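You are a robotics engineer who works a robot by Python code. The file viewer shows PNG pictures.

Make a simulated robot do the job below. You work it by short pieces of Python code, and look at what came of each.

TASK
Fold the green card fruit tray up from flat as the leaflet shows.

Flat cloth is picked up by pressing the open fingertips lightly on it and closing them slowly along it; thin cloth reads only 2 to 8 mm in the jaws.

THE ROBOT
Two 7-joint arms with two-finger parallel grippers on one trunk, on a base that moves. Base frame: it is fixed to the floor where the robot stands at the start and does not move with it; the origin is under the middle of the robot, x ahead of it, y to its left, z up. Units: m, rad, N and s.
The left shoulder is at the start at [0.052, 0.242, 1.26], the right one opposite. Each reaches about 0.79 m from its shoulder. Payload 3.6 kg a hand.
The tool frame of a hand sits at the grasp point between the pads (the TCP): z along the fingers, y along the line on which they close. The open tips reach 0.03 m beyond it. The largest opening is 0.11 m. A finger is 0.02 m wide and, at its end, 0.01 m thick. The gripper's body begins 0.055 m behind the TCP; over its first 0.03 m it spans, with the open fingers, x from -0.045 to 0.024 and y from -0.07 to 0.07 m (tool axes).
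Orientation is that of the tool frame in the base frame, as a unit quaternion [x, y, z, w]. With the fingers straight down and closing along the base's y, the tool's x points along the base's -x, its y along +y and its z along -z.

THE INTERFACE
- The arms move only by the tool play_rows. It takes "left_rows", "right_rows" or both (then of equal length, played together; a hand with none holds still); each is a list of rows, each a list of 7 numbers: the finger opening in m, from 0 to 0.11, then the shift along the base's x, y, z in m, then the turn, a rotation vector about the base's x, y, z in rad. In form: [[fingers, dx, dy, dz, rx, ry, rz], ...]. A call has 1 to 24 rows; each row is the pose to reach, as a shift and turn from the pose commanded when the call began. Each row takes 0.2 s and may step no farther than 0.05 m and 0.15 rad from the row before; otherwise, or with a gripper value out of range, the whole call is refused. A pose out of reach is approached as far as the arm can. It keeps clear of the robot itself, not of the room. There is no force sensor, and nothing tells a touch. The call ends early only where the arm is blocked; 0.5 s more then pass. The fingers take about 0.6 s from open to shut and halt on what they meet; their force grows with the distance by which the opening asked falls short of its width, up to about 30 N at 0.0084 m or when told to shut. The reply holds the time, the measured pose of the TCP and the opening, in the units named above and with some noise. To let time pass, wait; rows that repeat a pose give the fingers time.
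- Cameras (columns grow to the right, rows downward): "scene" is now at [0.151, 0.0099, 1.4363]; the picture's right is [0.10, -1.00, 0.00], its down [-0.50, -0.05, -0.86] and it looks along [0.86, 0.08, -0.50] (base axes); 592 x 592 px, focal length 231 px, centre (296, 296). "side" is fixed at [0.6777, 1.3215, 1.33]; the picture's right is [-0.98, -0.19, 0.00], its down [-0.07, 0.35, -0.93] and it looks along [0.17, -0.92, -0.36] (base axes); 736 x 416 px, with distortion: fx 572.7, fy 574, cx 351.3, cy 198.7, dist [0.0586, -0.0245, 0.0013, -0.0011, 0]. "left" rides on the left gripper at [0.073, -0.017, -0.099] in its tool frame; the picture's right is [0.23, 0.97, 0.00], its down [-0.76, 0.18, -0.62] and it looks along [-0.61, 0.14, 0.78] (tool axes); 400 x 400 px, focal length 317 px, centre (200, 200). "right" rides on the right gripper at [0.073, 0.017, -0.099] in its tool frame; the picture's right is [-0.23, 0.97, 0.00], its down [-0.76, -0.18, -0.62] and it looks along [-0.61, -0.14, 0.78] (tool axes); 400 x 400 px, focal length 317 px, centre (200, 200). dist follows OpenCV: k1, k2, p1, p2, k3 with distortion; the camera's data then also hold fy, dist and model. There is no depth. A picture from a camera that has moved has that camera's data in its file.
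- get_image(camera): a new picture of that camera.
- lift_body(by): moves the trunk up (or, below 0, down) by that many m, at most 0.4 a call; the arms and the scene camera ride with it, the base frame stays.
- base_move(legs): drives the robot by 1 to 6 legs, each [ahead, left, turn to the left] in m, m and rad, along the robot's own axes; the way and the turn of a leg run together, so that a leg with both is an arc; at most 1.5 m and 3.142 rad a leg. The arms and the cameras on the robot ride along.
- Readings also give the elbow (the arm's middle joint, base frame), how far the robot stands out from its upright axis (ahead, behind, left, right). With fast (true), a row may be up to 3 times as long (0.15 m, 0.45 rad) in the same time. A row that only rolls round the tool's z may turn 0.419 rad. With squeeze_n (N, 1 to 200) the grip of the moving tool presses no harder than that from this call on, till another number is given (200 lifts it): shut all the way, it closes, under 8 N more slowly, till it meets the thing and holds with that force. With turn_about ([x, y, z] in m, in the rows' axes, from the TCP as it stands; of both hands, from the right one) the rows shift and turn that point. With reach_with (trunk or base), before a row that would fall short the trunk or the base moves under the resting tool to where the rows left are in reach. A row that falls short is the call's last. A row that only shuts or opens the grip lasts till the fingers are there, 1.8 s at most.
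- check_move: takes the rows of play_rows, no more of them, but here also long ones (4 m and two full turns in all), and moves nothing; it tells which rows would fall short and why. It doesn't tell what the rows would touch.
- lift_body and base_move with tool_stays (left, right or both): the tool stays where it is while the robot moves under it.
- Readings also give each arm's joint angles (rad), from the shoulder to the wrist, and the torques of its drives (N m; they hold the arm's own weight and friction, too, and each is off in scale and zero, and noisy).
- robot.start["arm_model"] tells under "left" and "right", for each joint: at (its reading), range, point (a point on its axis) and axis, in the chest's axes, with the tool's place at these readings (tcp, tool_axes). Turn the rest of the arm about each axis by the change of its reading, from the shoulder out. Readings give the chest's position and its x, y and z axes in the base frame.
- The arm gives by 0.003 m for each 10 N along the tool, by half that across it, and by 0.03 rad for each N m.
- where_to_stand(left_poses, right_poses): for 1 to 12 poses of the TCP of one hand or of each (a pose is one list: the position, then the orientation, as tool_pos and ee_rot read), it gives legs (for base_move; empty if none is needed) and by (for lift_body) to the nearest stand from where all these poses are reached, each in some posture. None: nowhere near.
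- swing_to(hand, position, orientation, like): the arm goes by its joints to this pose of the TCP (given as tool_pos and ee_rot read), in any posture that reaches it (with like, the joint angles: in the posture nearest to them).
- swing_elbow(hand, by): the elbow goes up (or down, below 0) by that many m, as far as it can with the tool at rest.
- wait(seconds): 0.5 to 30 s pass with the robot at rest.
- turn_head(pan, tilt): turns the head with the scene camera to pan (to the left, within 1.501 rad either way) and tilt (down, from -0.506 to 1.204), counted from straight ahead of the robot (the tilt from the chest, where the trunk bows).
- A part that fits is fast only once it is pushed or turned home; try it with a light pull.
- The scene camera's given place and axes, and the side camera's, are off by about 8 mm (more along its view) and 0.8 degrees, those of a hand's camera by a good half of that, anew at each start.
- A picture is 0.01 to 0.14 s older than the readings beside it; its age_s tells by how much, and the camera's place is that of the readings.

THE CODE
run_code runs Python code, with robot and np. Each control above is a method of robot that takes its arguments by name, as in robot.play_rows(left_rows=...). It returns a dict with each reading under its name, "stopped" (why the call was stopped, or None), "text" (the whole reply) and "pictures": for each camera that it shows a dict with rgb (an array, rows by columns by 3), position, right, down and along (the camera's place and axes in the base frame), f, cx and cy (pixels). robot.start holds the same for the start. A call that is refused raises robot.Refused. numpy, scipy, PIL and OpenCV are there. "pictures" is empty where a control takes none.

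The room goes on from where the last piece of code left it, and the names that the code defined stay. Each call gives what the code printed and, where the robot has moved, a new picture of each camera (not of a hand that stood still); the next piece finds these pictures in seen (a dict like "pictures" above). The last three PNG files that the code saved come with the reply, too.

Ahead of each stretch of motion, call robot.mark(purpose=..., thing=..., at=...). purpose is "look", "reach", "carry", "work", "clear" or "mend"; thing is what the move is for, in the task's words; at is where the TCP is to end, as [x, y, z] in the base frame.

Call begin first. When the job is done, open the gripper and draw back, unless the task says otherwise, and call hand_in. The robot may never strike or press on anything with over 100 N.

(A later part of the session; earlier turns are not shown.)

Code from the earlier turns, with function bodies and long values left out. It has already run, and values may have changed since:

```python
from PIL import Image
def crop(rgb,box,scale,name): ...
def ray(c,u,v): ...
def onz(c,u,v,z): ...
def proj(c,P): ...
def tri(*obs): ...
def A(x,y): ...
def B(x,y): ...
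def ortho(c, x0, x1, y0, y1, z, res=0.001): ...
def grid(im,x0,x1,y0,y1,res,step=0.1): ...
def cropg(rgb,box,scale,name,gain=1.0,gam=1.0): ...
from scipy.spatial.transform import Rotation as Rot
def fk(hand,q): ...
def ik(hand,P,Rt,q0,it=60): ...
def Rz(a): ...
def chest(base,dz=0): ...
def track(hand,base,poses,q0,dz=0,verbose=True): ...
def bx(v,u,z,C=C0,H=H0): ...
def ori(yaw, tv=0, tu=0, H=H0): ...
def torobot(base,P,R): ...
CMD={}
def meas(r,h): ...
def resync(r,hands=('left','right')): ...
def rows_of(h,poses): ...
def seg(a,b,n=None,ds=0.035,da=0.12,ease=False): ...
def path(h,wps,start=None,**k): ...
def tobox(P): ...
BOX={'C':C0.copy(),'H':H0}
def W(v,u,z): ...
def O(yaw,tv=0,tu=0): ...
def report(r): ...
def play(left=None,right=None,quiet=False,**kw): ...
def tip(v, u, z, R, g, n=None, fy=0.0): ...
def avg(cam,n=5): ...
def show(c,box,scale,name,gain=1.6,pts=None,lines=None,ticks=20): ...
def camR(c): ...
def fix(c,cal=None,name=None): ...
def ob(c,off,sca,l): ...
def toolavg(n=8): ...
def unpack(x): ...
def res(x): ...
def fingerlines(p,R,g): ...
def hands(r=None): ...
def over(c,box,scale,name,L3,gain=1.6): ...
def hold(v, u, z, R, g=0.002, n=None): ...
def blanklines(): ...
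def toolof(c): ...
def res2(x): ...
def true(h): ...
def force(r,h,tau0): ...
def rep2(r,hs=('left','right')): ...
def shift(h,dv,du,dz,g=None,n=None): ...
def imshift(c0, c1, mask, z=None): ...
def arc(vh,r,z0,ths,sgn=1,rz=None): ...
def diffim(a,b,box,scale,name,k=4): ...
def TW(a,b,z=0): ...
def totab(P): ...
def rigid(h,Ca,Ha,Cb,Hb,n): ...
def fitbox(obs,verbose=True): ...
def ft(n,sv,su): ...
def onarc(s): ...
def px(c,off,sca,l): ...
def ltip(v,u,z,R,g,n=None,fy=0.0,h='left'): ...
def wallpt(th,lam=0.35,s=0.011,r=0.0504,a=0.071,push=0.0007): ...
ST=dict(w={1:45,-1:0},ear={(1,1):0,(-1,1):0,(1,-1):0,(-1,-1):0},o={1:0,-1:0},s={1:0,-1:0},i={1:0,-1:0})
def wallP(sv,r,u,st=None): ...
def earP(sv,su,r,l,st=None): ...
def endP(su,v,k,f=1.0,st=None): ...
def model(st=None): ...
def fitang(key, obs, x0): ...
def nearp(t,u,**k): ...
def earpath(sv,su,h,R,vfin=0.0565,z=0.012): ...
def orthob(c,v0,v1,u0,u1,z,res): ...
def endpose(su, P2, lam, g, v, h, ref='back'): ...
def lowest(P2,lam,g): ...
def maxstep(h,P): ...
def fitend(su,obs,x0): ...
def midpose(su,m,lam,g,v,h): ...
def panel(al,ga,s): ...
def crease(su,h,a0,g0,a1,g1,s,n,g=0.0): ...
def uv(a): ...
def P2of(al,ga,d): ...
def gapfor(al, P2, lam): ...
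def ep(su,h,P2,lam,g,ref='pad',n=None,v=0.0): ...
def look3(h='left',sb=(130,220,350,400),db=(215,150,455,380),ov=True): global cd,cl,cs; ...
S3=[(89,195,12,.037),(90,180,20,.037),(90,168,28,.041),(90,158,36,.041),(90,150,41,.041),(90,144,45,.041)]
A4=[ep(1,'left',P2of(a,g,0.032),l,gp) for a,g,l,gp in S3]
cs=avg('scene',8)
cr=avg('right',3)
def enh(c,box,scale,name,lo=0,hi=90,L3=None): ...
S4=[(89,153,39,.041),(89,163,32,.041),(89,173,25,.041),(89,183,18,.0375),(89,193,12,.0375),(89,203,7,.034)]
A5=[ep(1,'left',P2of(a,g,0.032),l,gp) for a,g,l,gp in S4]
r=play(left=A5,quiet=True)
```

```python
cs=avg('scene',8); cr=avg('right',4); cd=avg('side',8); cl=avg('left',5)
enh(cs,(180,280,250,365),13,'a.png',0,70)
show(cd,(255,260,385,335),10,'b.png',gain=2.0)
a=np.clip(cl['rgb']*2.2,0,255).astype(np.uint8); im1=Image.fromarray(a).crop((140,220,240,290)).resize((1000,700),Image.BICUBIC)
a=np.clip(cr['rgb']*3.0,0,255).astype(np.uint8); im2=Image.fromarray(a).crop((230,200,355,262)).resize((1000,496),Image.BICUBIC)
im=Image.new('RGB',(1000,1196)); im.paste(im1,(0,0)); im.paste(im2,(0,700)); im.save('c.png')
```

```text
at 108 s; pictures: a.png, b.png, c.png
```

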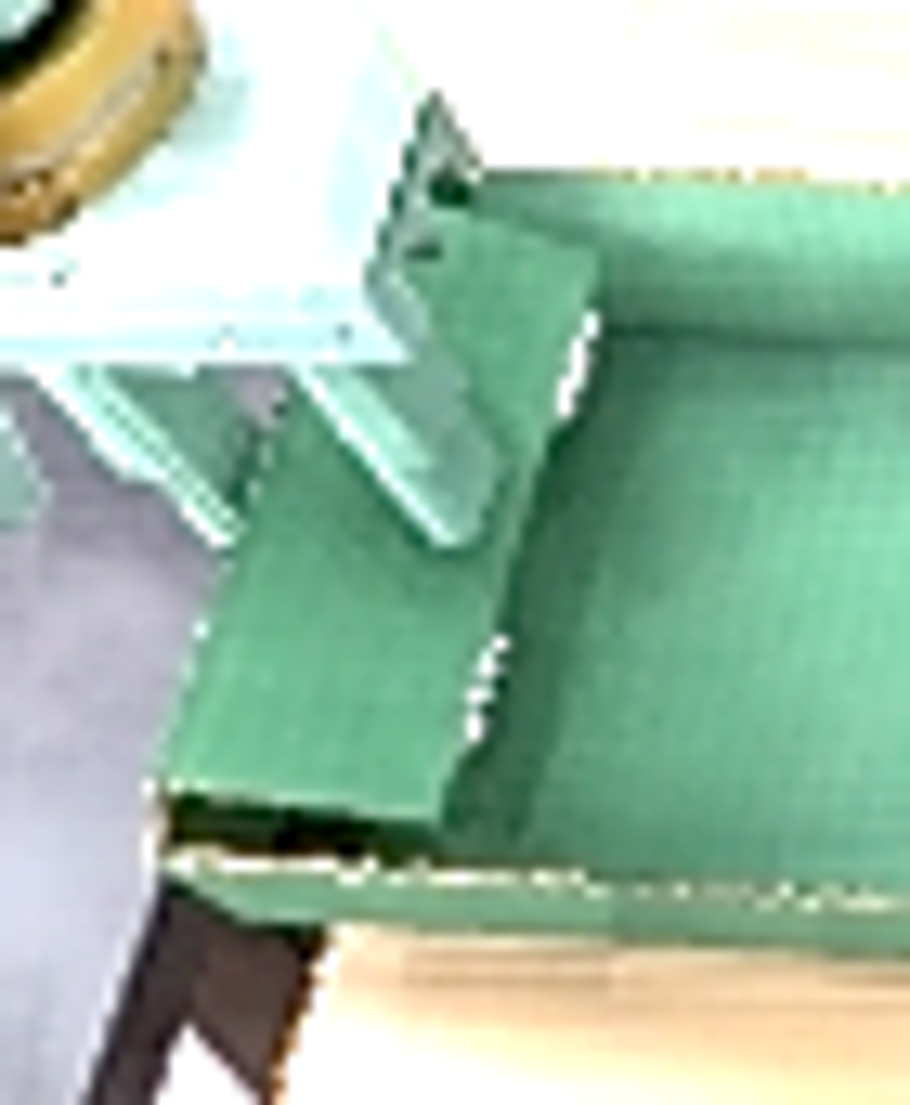

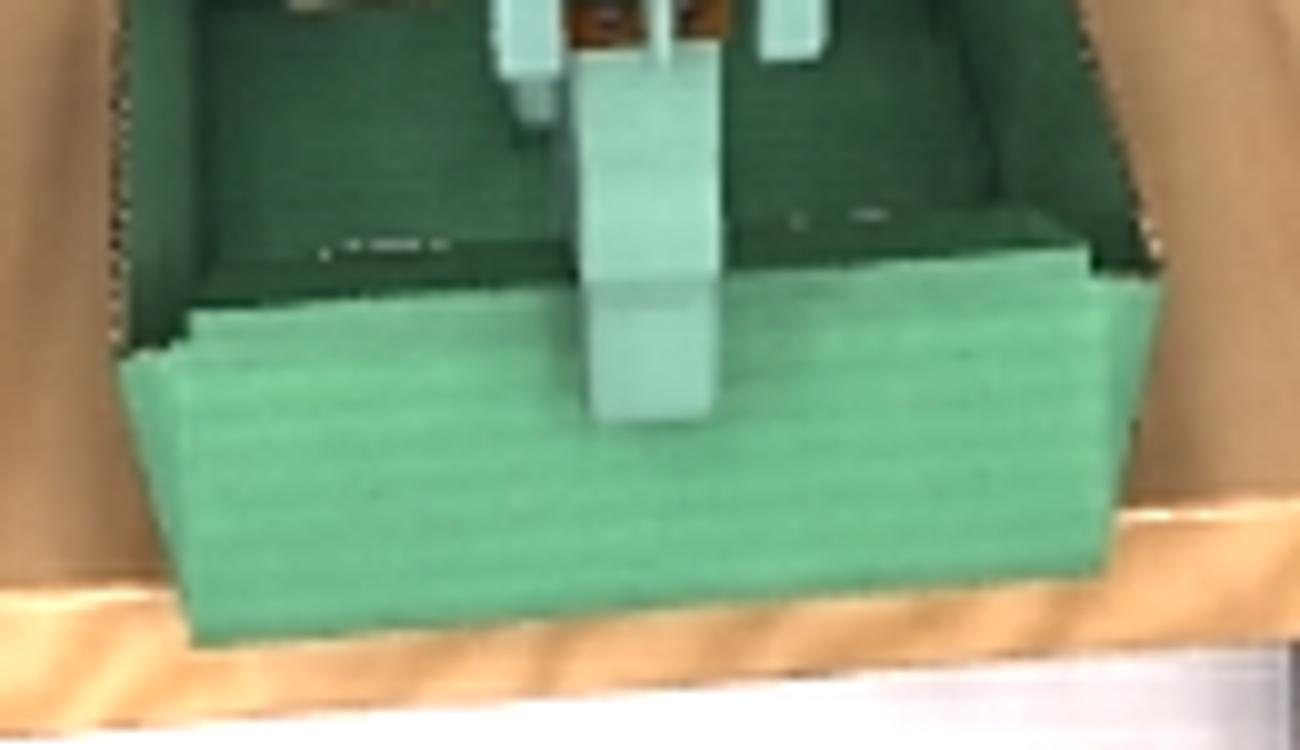

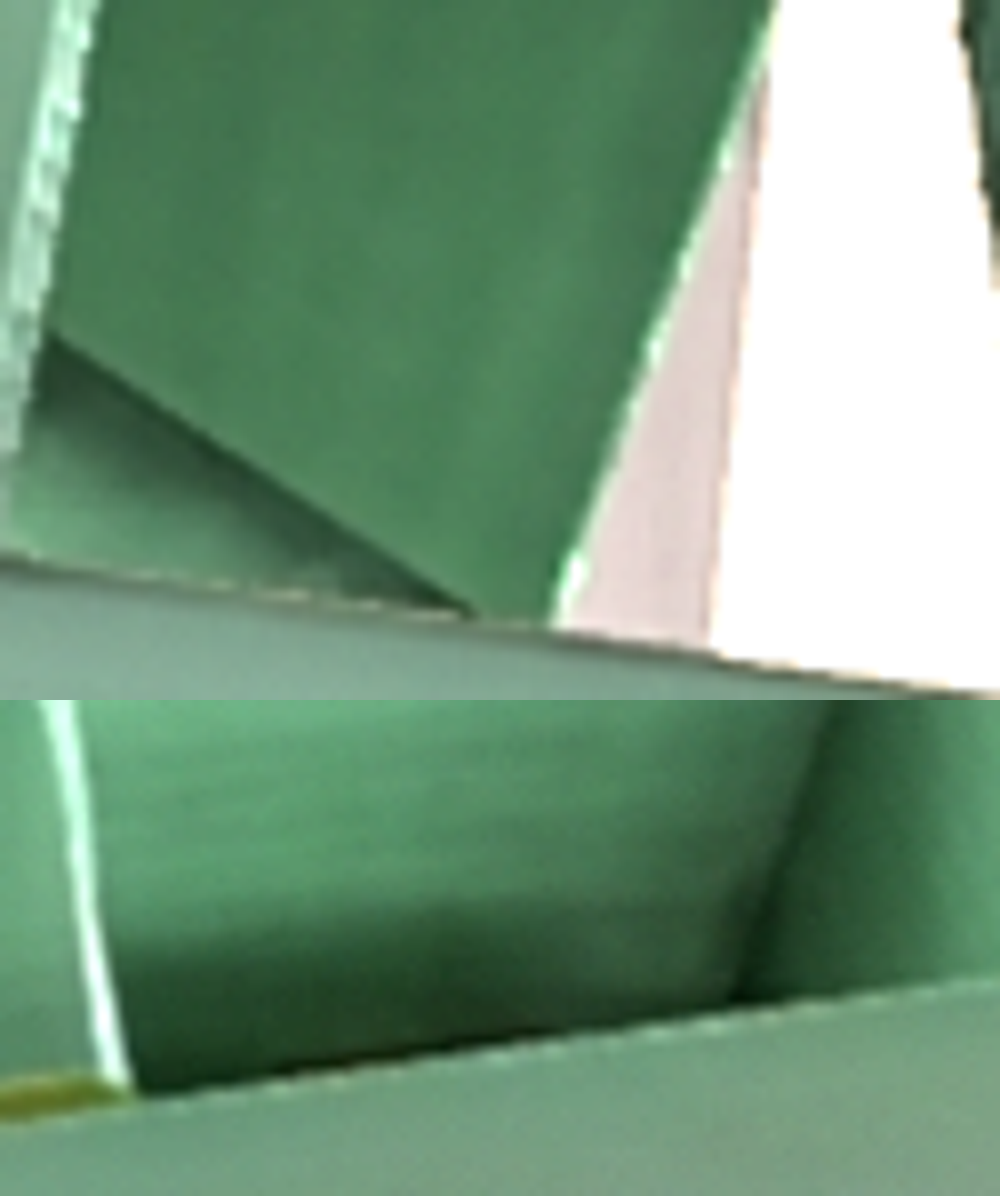

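```python
r=robot.get_image(camera='side'); print(r['text'][:400]); rep2(r)
look3()
```

```text
taken
Traceback (most recent call last):
  File "code79", line 2, in <module>
    r=robot.get_image(camera='side'); print(r['text'][:400]); rep2(r)
                                                              ~~~~^^^
  File "code21", line 12, in rep2
    p,R=true(h); pm,Rm=meas(r,h); pc,Rc,_=CMD[h]
                       ~~~~^^^^^
  File "code11", line 5, in meas
    def meas(r,h): return np.array(r[h+'_tool_pos']),Rot.from_quat(r[h+'_ee_rot']).as_matrix()
                                   ~^^^^^^^^^^^^^^^
KeyError: 'left_tool_pos'
at 108 s; pictures: none, as the robot has not moved
```

```python
def where(hs=('left','right')):
    for h in hs:
        p,R=true(h); pc,Rc,_=CMD[h]
        print(h,'cmd',np.round(tobox(pc+0.03*Rc[:,2])*1000,1),'cam',np.round(tobox(p+0.03*R[:,2])*1000,1),'rot',np.round(Rz(-BOX['H'])@Rot.from_matrix(R@Rc.T).as_rotvec(),3))
where()
look3()
```

```text
left cmd [ 2.7 89.4 40.2] cam [ 0.8 89.2 42.8] rot [-0.006  0.    -0.009]
right cmd [ -1.  -43.   -3.3] cam [  2.3 -44.9   3.6] rot [ 0.005 -0.006 -0.005]
at 108 s; pictures: c.png, a.png, b.png
```

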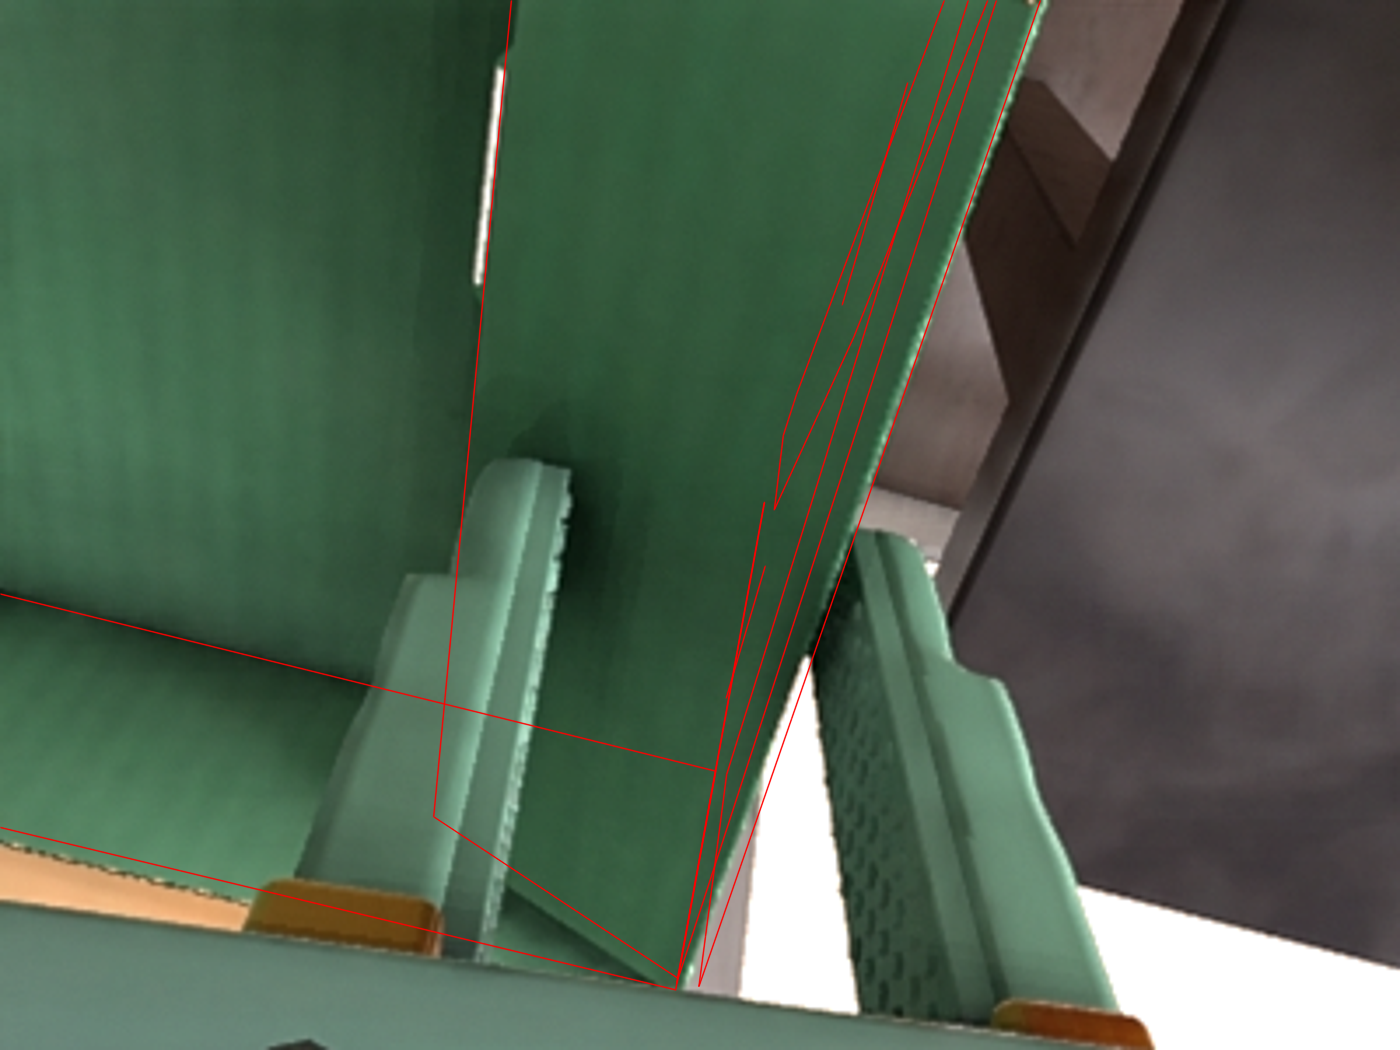

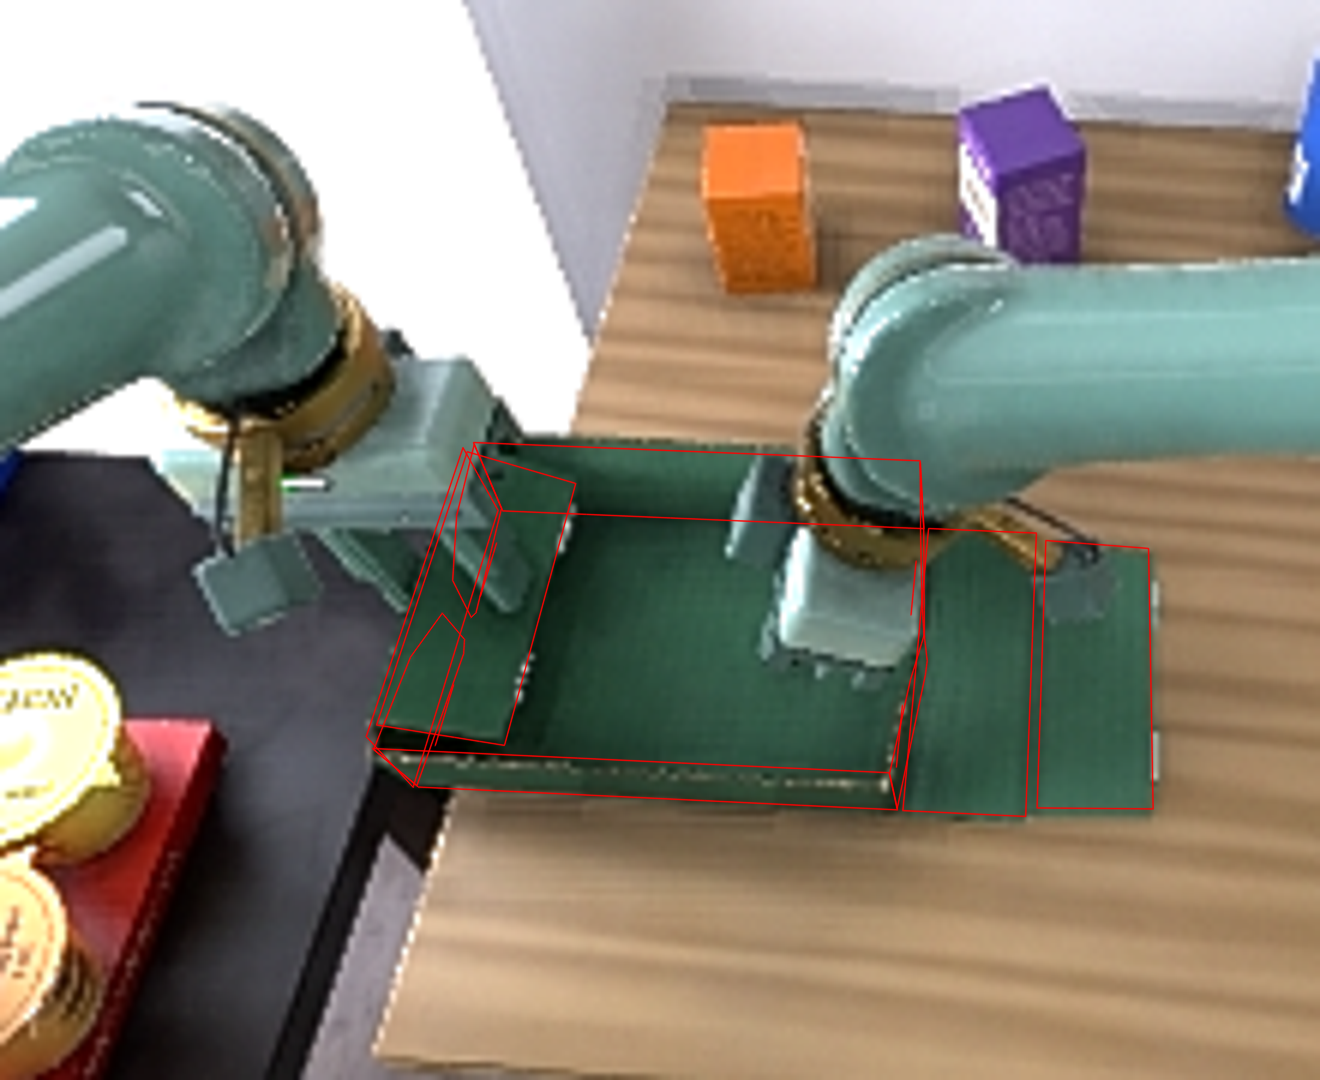

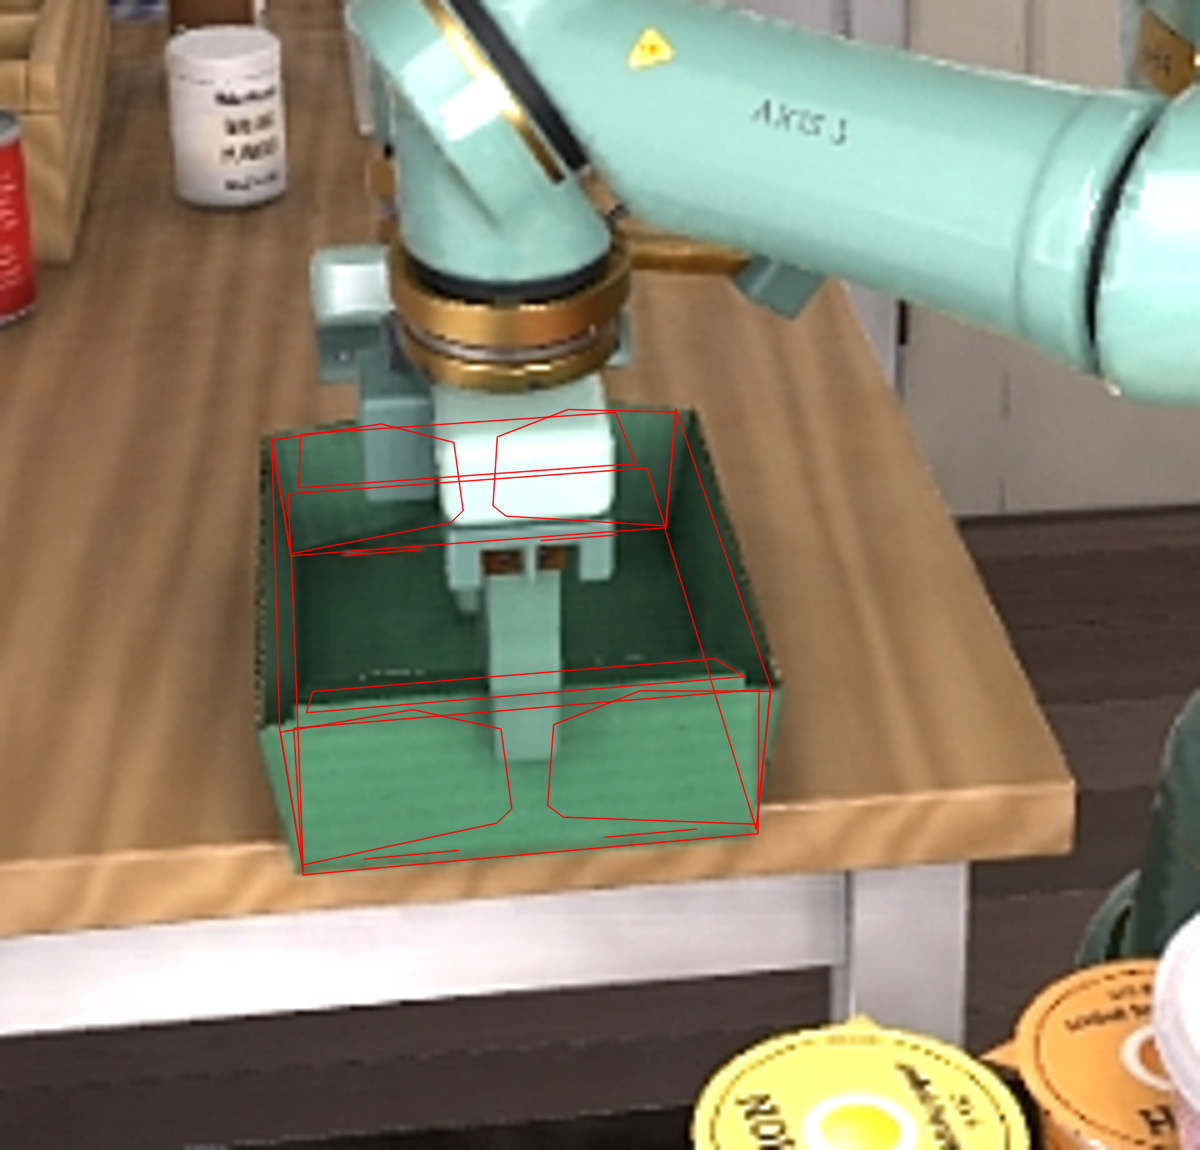

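```python
S5=[(89,212,3.5,.031),(89.5,221,1.5,.028),(90,230,0,.025),(90,238,0,.0215),(90,246,0,.018)]
A6=[ep(1,'left',P2of(a,g,0.032),l,gp) for a,g,l,gp in S5]
print(maxstep('left',A6),[round(gapfor(a,P2of(a,g,0.032),l)[0]*1000,1) for a,g,l,gp in S5])
# keep the outer pad on the wall: centre the hand on the true gap
A6=[]
for a,g,l,gp in S5:
    P2=P2of(a,g,0.032); gt=gapfor(a,P2,l)[0]; w=ep(1,'left',P2,l,gt); A6.append((w[0],w[1],gp))
robot.mark(purpose='work',thing='left inner wall, rolled over the ears',at=A6[-1][0].tolist())
r=play(left=A6,quiet=True); rep2(r)
ST['o'][1]=90; ST['s'][1]=66; ST['i'][1]=90; ST['w']={1:84,-1:84}; ST['ear'][(1,1)]=ST['ear'][(-1,1)]=92
look3(); where()
```

```text
[0.004 0.061] [np.float64(32.2), np.float64(29.5), np.float64(26.3), np.float64(22.9), np.float64(19.0)]
left cmd [ 2.7 96.5 23.5] read [ 2.2 95.4 35.2] cam [ 1.7 96.4 34.1] rot [-0.006 -0.01  -0.009] F [ 6.  -7.2 20.3] gap 0.0221
right cmd [ -1.  -43.   -3.3] read [  2.4 -43.6   4.6] cam [  2.  -44.1   3.1] rot [ 0.007 -0.009 -0.005] F [ 4.1 -2.5 21.7] gap 0.0001
left cmd [ 2.7 96.5 23.5] cam [ 1.8 96.5 26.2] rot [ 0.    -0.006 -0.003]
right cmd [ -1.  -43.   -3.3] cam [  2.5 -45.    4.4] rot [ 0.004 -0.007 -0.005]
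at 111 s; pictures: scene, left, side, c.png, a.png, b.png
```

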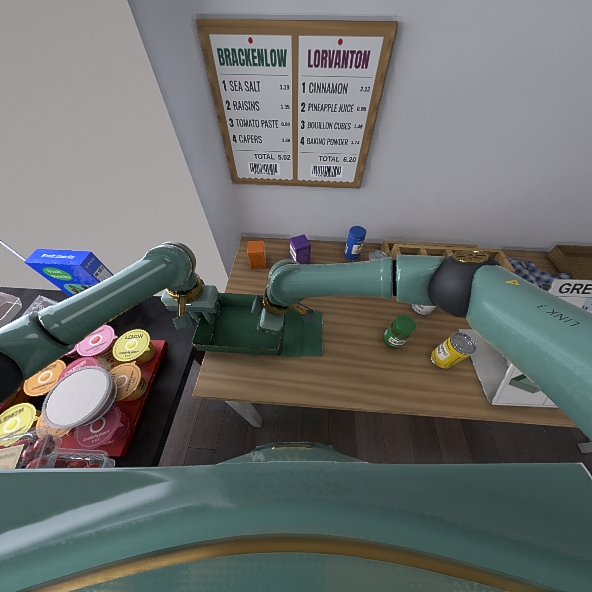

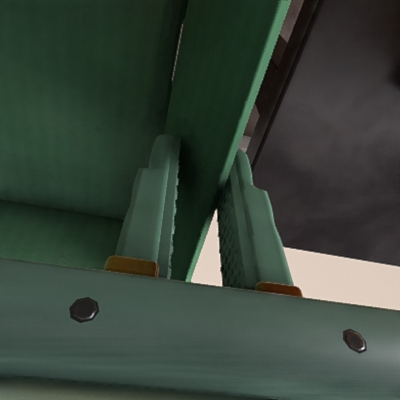

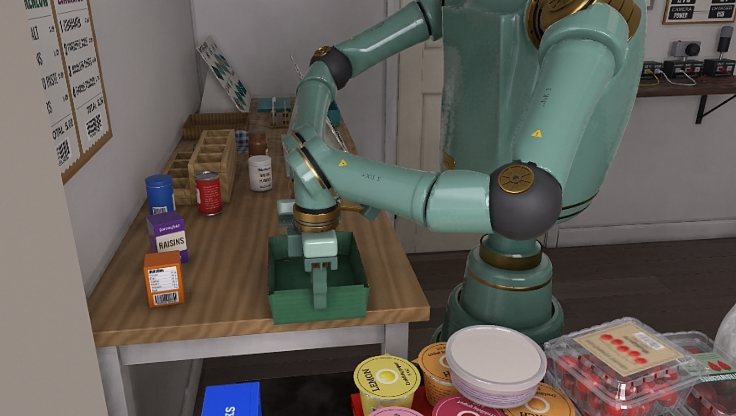

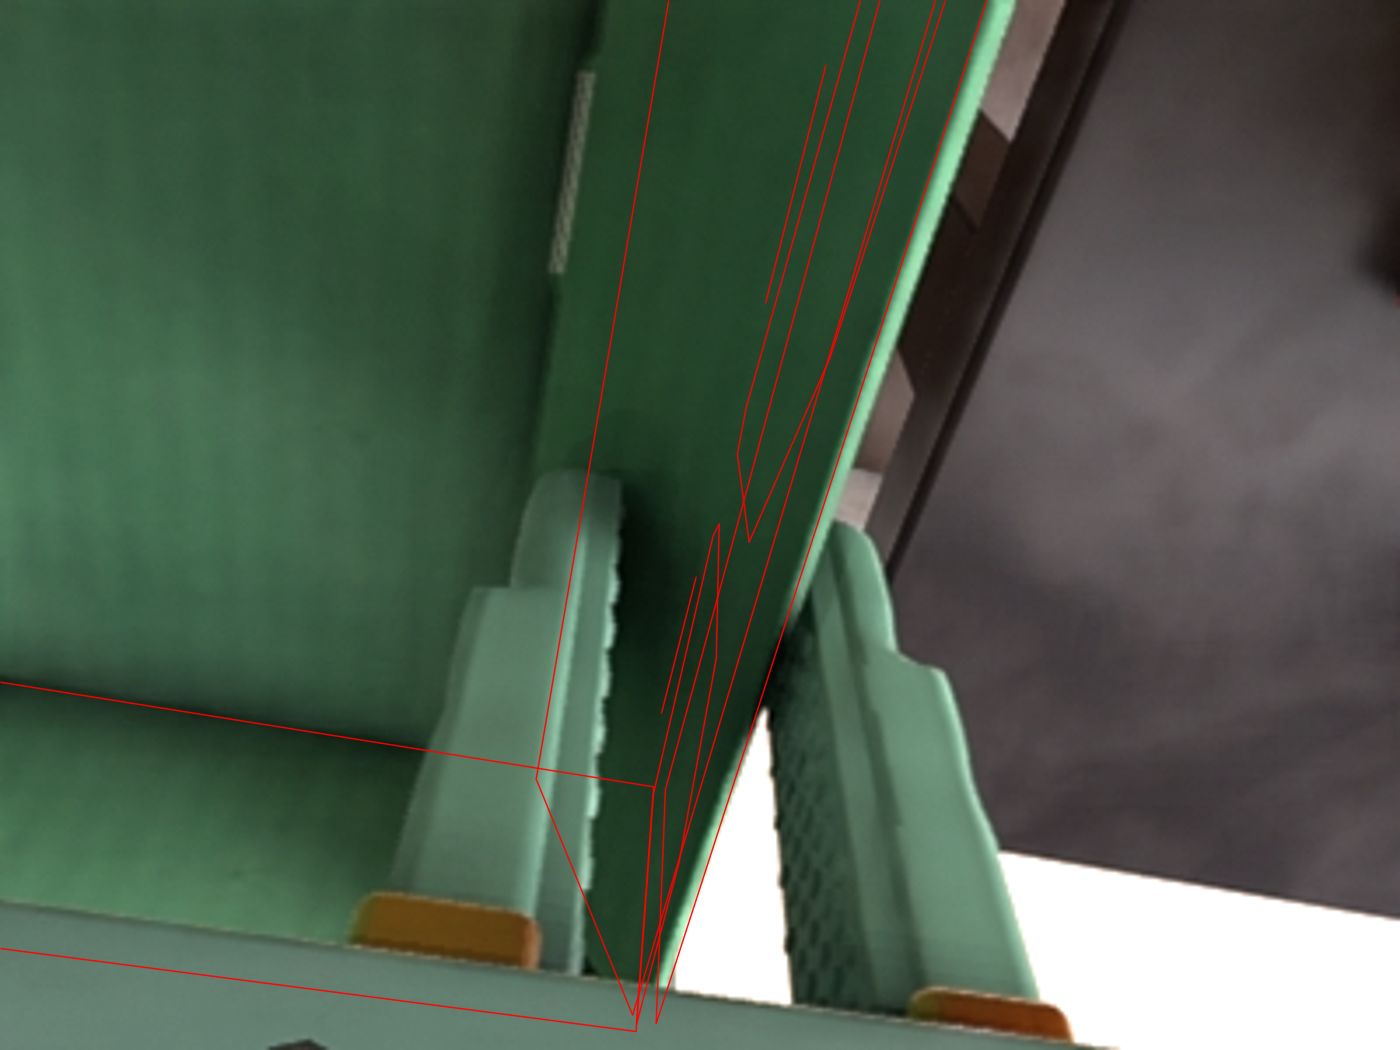

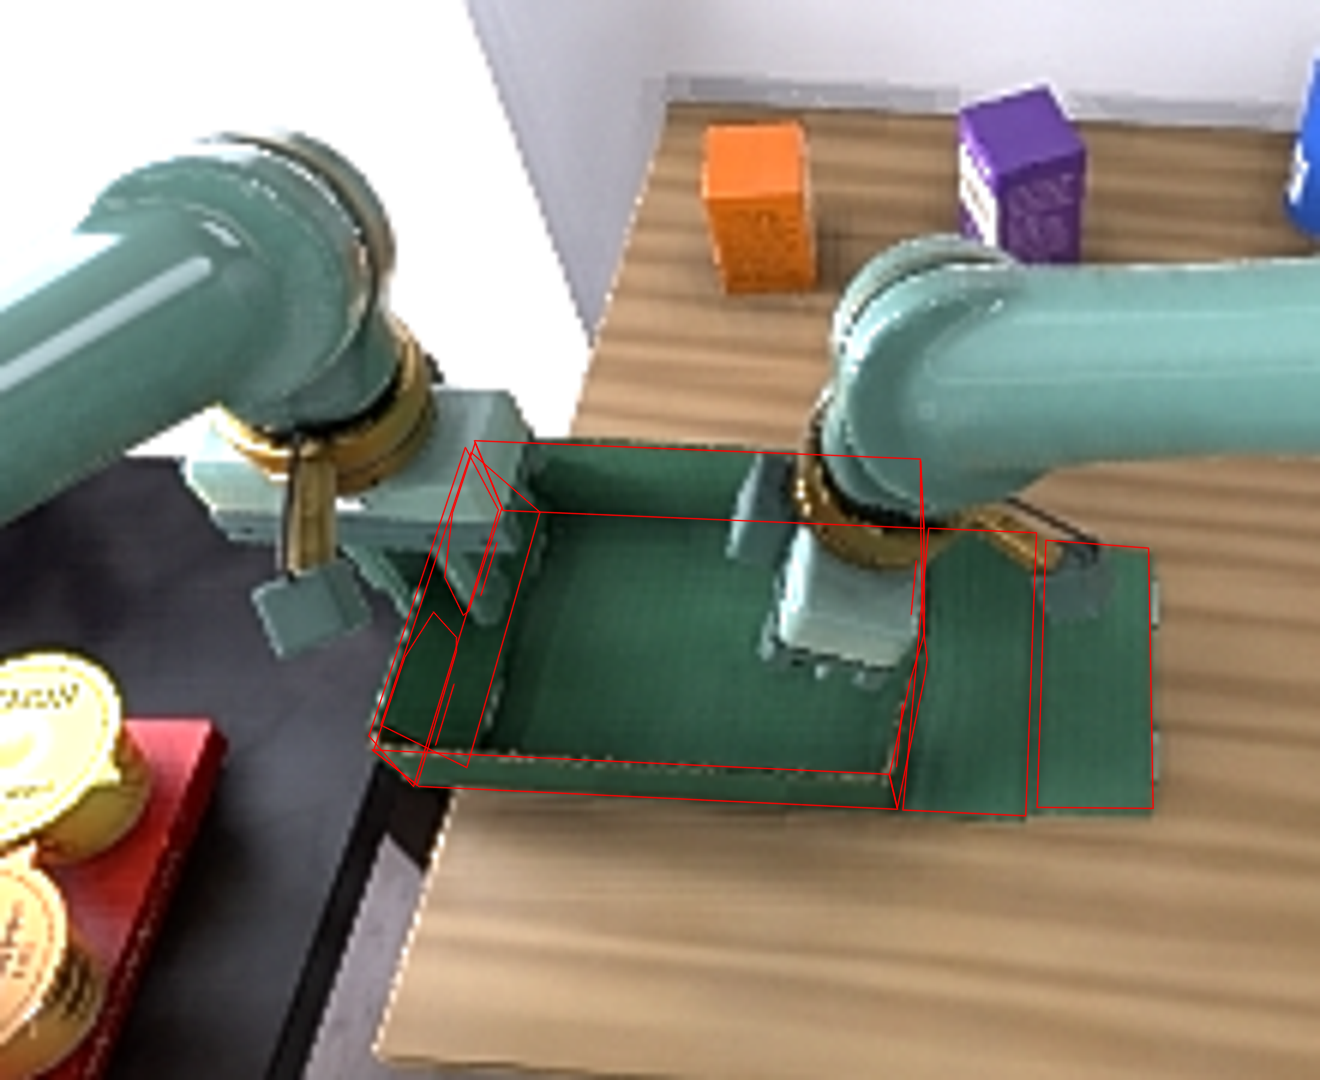

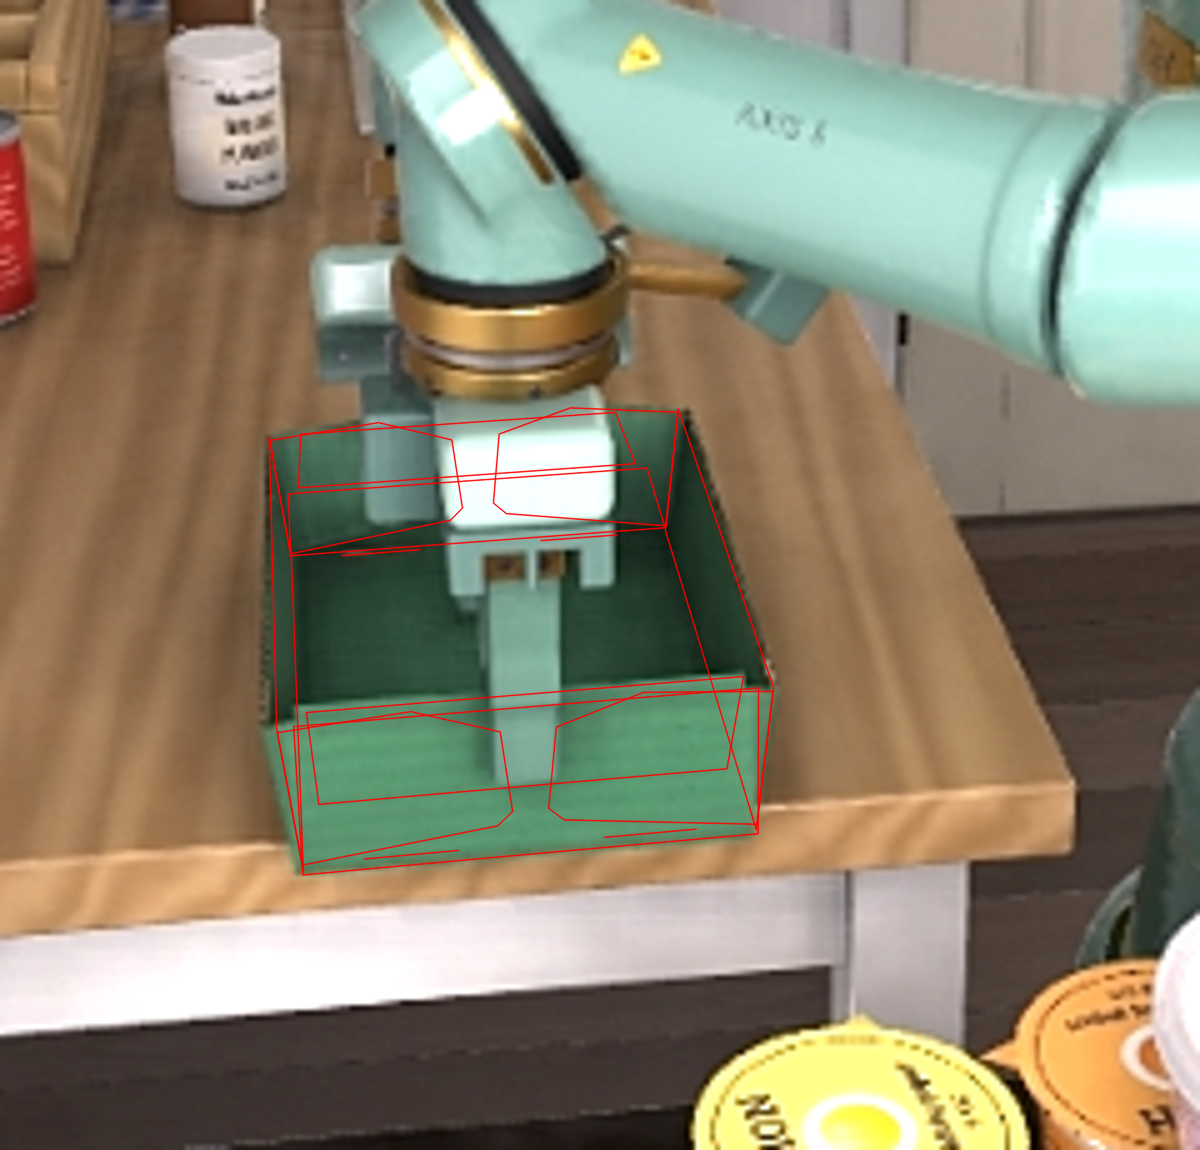

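```python
A7=[]
for a,g,l,gp in [(90,253,0,.0135),(90,259,0,.0095),(90,265,0,.005),(90,270,0,0.0)]:
    P2=P2of(a,g,0.032); gt=gapfor(a,P2,l)[0]; w=ep(1,'left',P2,l,gt); A7.append((w[0],w[1],gp))
robot.mark(purpose='work',thing='left inner wall, pressed out against the ears',at=A7[-1][0].tolist())
r=play(left=A7,quiet=True); rep2(r); print(r['text'][:200])
ST['o'][1]=90; ST['s'][1]=90; ST['i'][1]=90; ST['w']={1:85,-1:85}; ST['ear'][(1,1)]=ST['ear'][(-1,1)]=90
look3(); where()
```

```text
left cmd [  2.7 102.9  19.4] read [  0.6 103.7  27.5] cam [ -0.6 104.4  26.6] rot [ 0.004 -0.002 -0.006] F [ 6.7 -3.4 11.4] gap 0.0053
right cmd [ -1.  -43.   -3.3] read [  2.4 -43.8   4.6] cam [  2.4 -45.    4.5] rot [ 0.004 -0.009 -0.005] F [ 2.4 -5.6 24.3] gap 0.0001
time: 112.1
left_tool_pos: [0.868, 0.5753, 0.8781]
left_ee_rot: [-0.163, 0.987, 0.003, 0.001]
left_finger_gap: 0.0053
left_joint angles: [0.764, 0.71, -0.972, 1.726, 1.566, -1.953, 1.382]
left_joint t
left cmd [  2.7 102.9  19.4] cam [ -0.6 104.4  26.6] rot [ 0.004 -0.002 -0.006]
right cmd [ -1.  -43.   -3.3] cam [  2.4 -45.    4.5] rot [ 0.004 -0.009 -0.005]
at 112 s; pictures: scene, left, side, c.png, a.png, b.png
```

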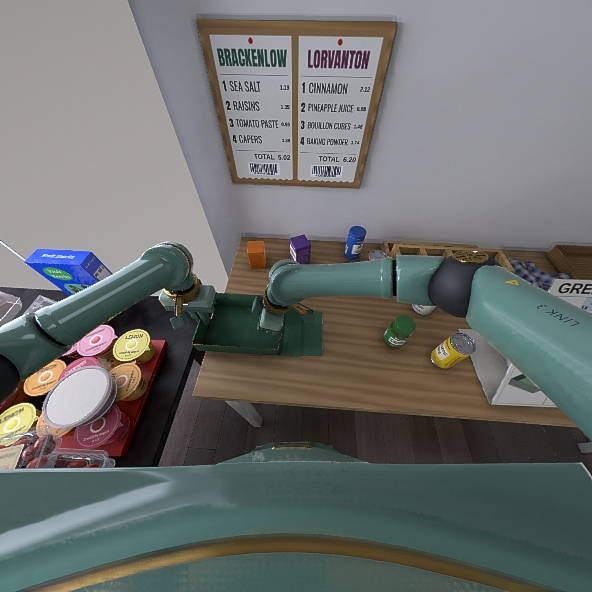

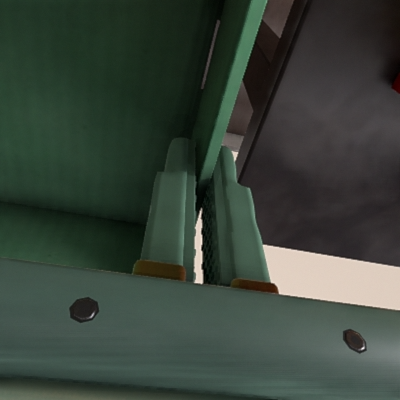

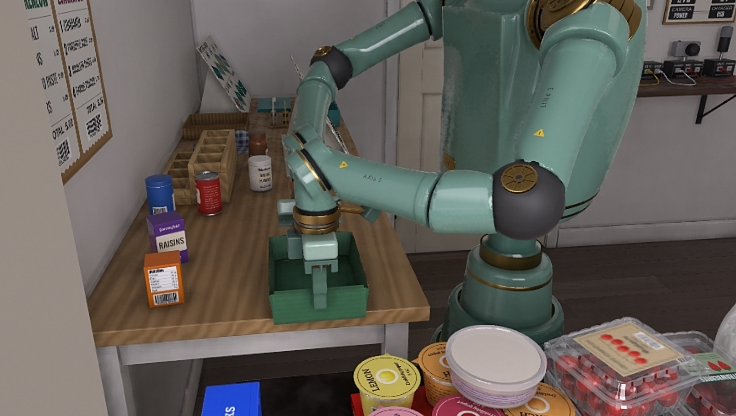

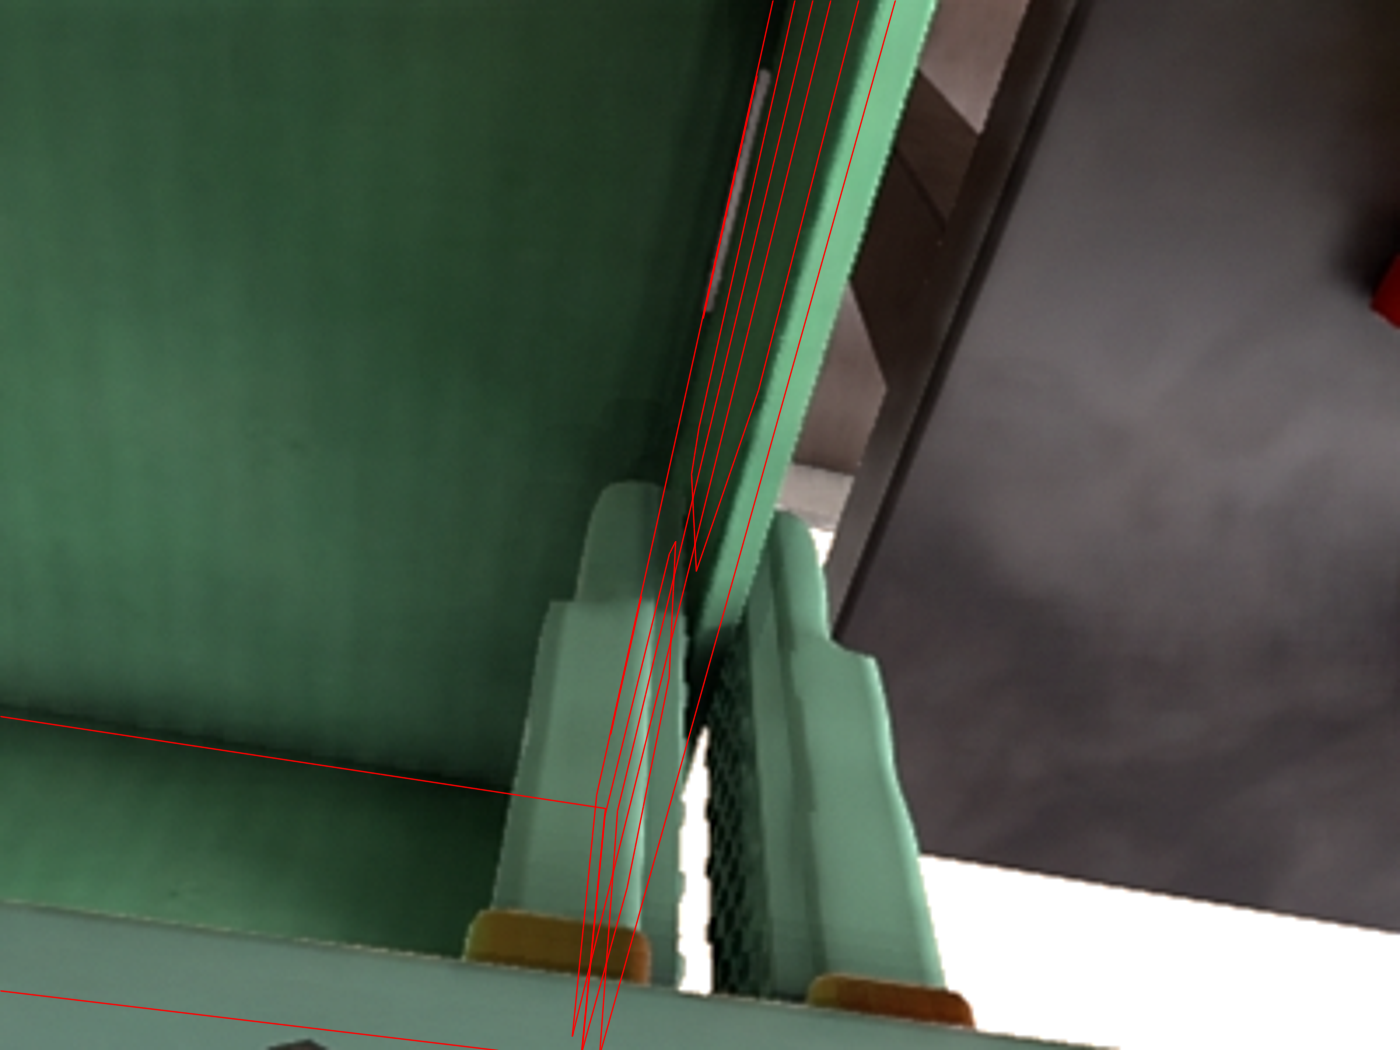

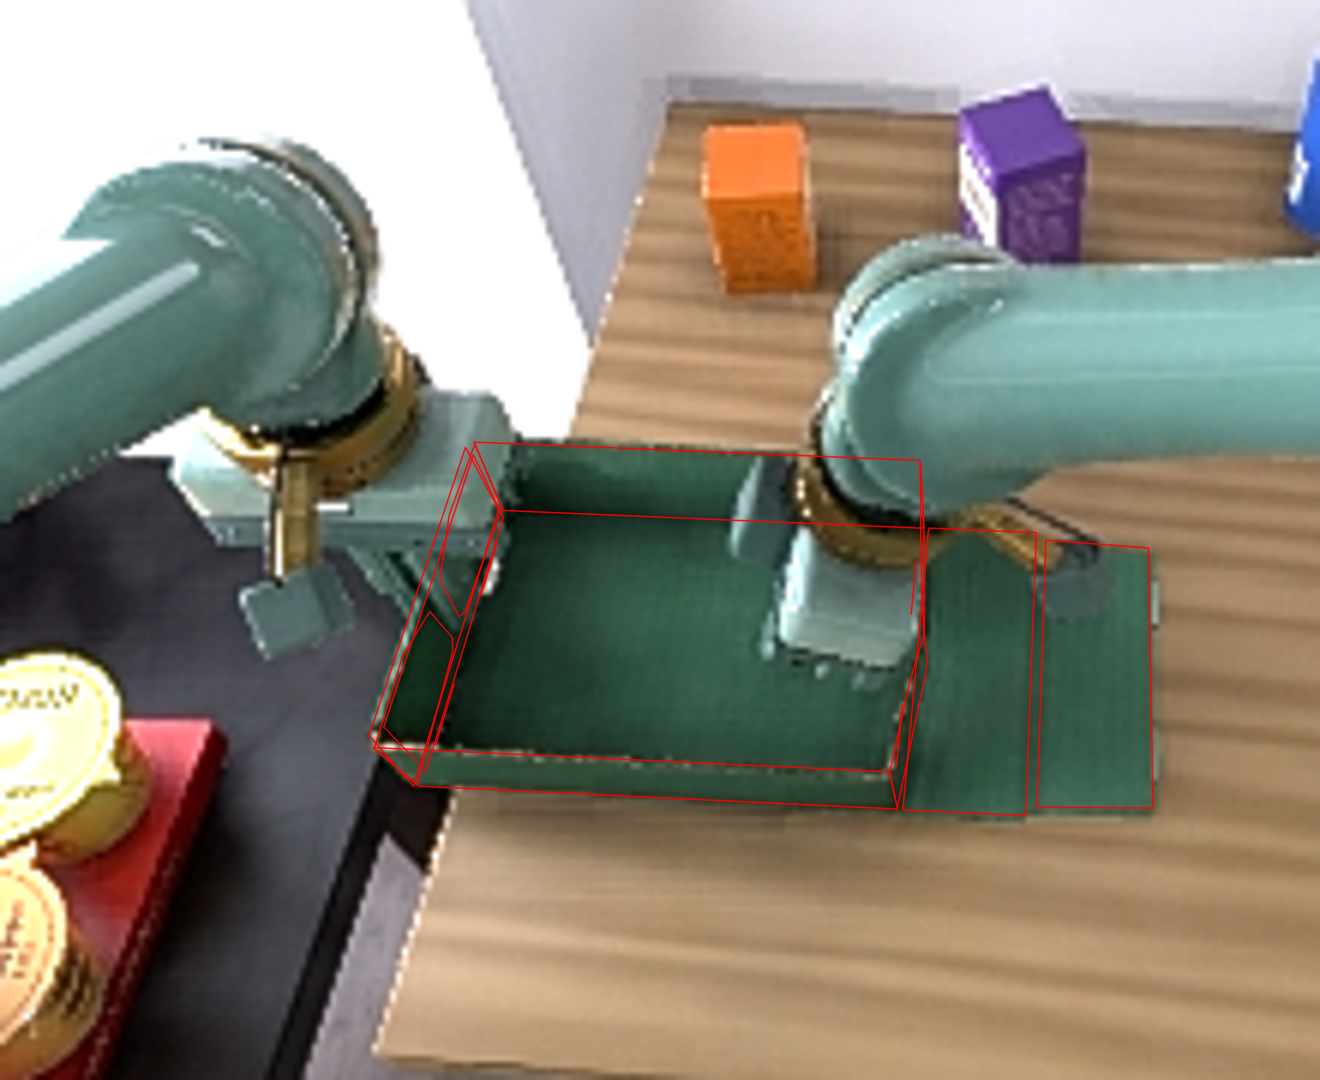

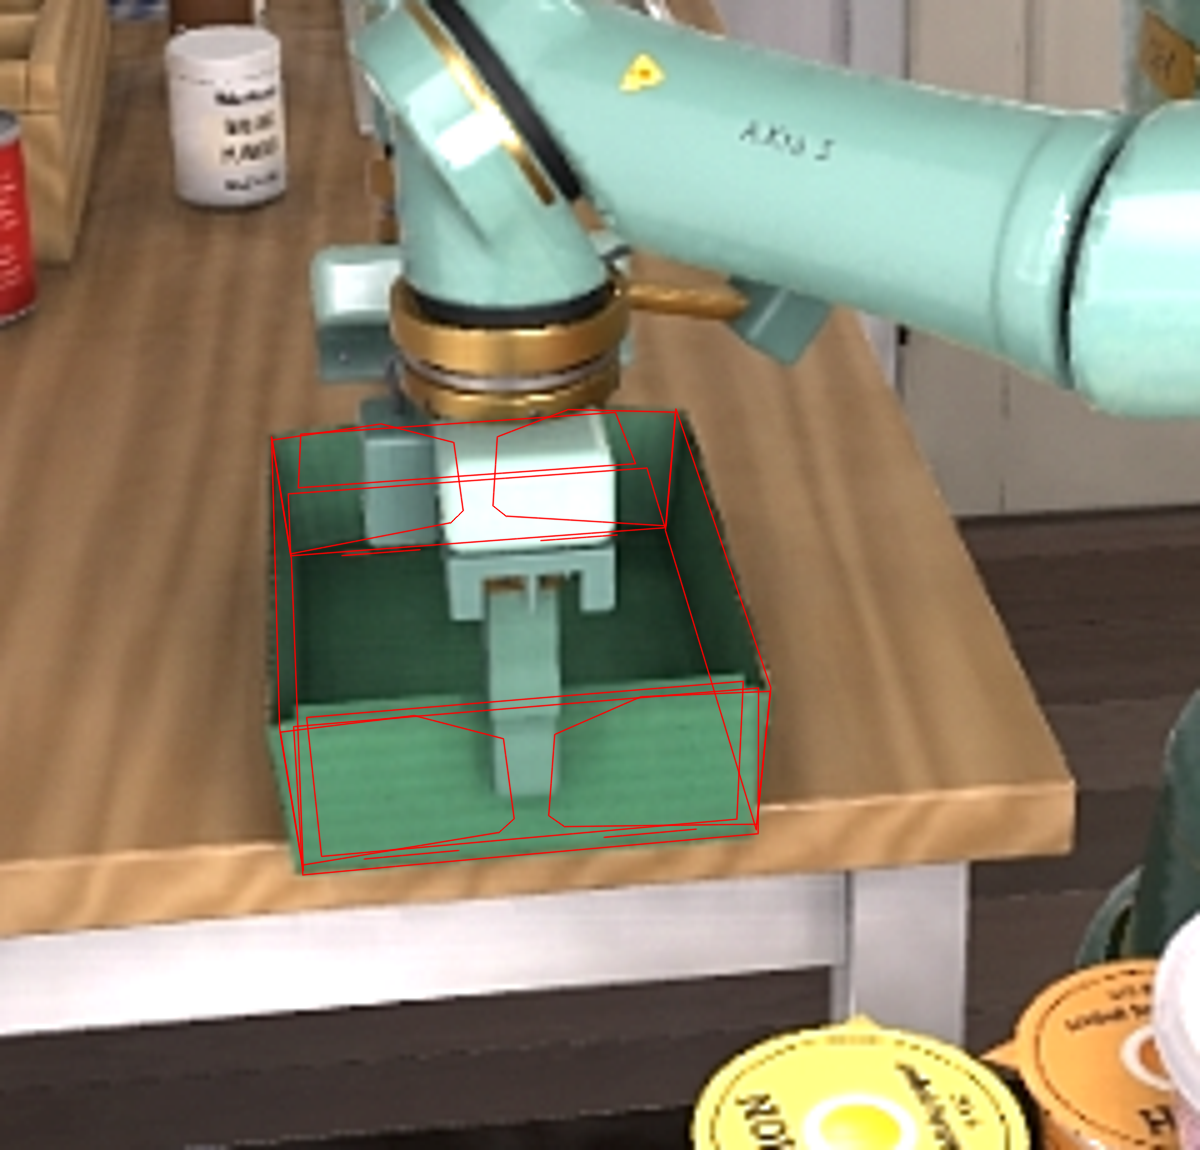

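```python
cl=avg('left',8); cd=avg('side',8); cs=avg('scene',8)
enh(cl,(180,0,280,120),10,'c.png',0,80)
show(cd,(255,265,385,335),10,'b.png',gain=2.0)
enh(cs,(180,280,250,365),13,'a.png',0,90)
where()
```

```text
left cmd [  2.7 102.9  19.4] cam [ -0.6 104.4  26.6] rot [ 0.004 -0.002 -0.006]
right cmd [ -1.  -43.   -3.3] cam [  2.4 -45.    4.5] rot [ 0.004 -0.009 -0.005]
at 112 s; pictures: c.png, b.png, a.png
```

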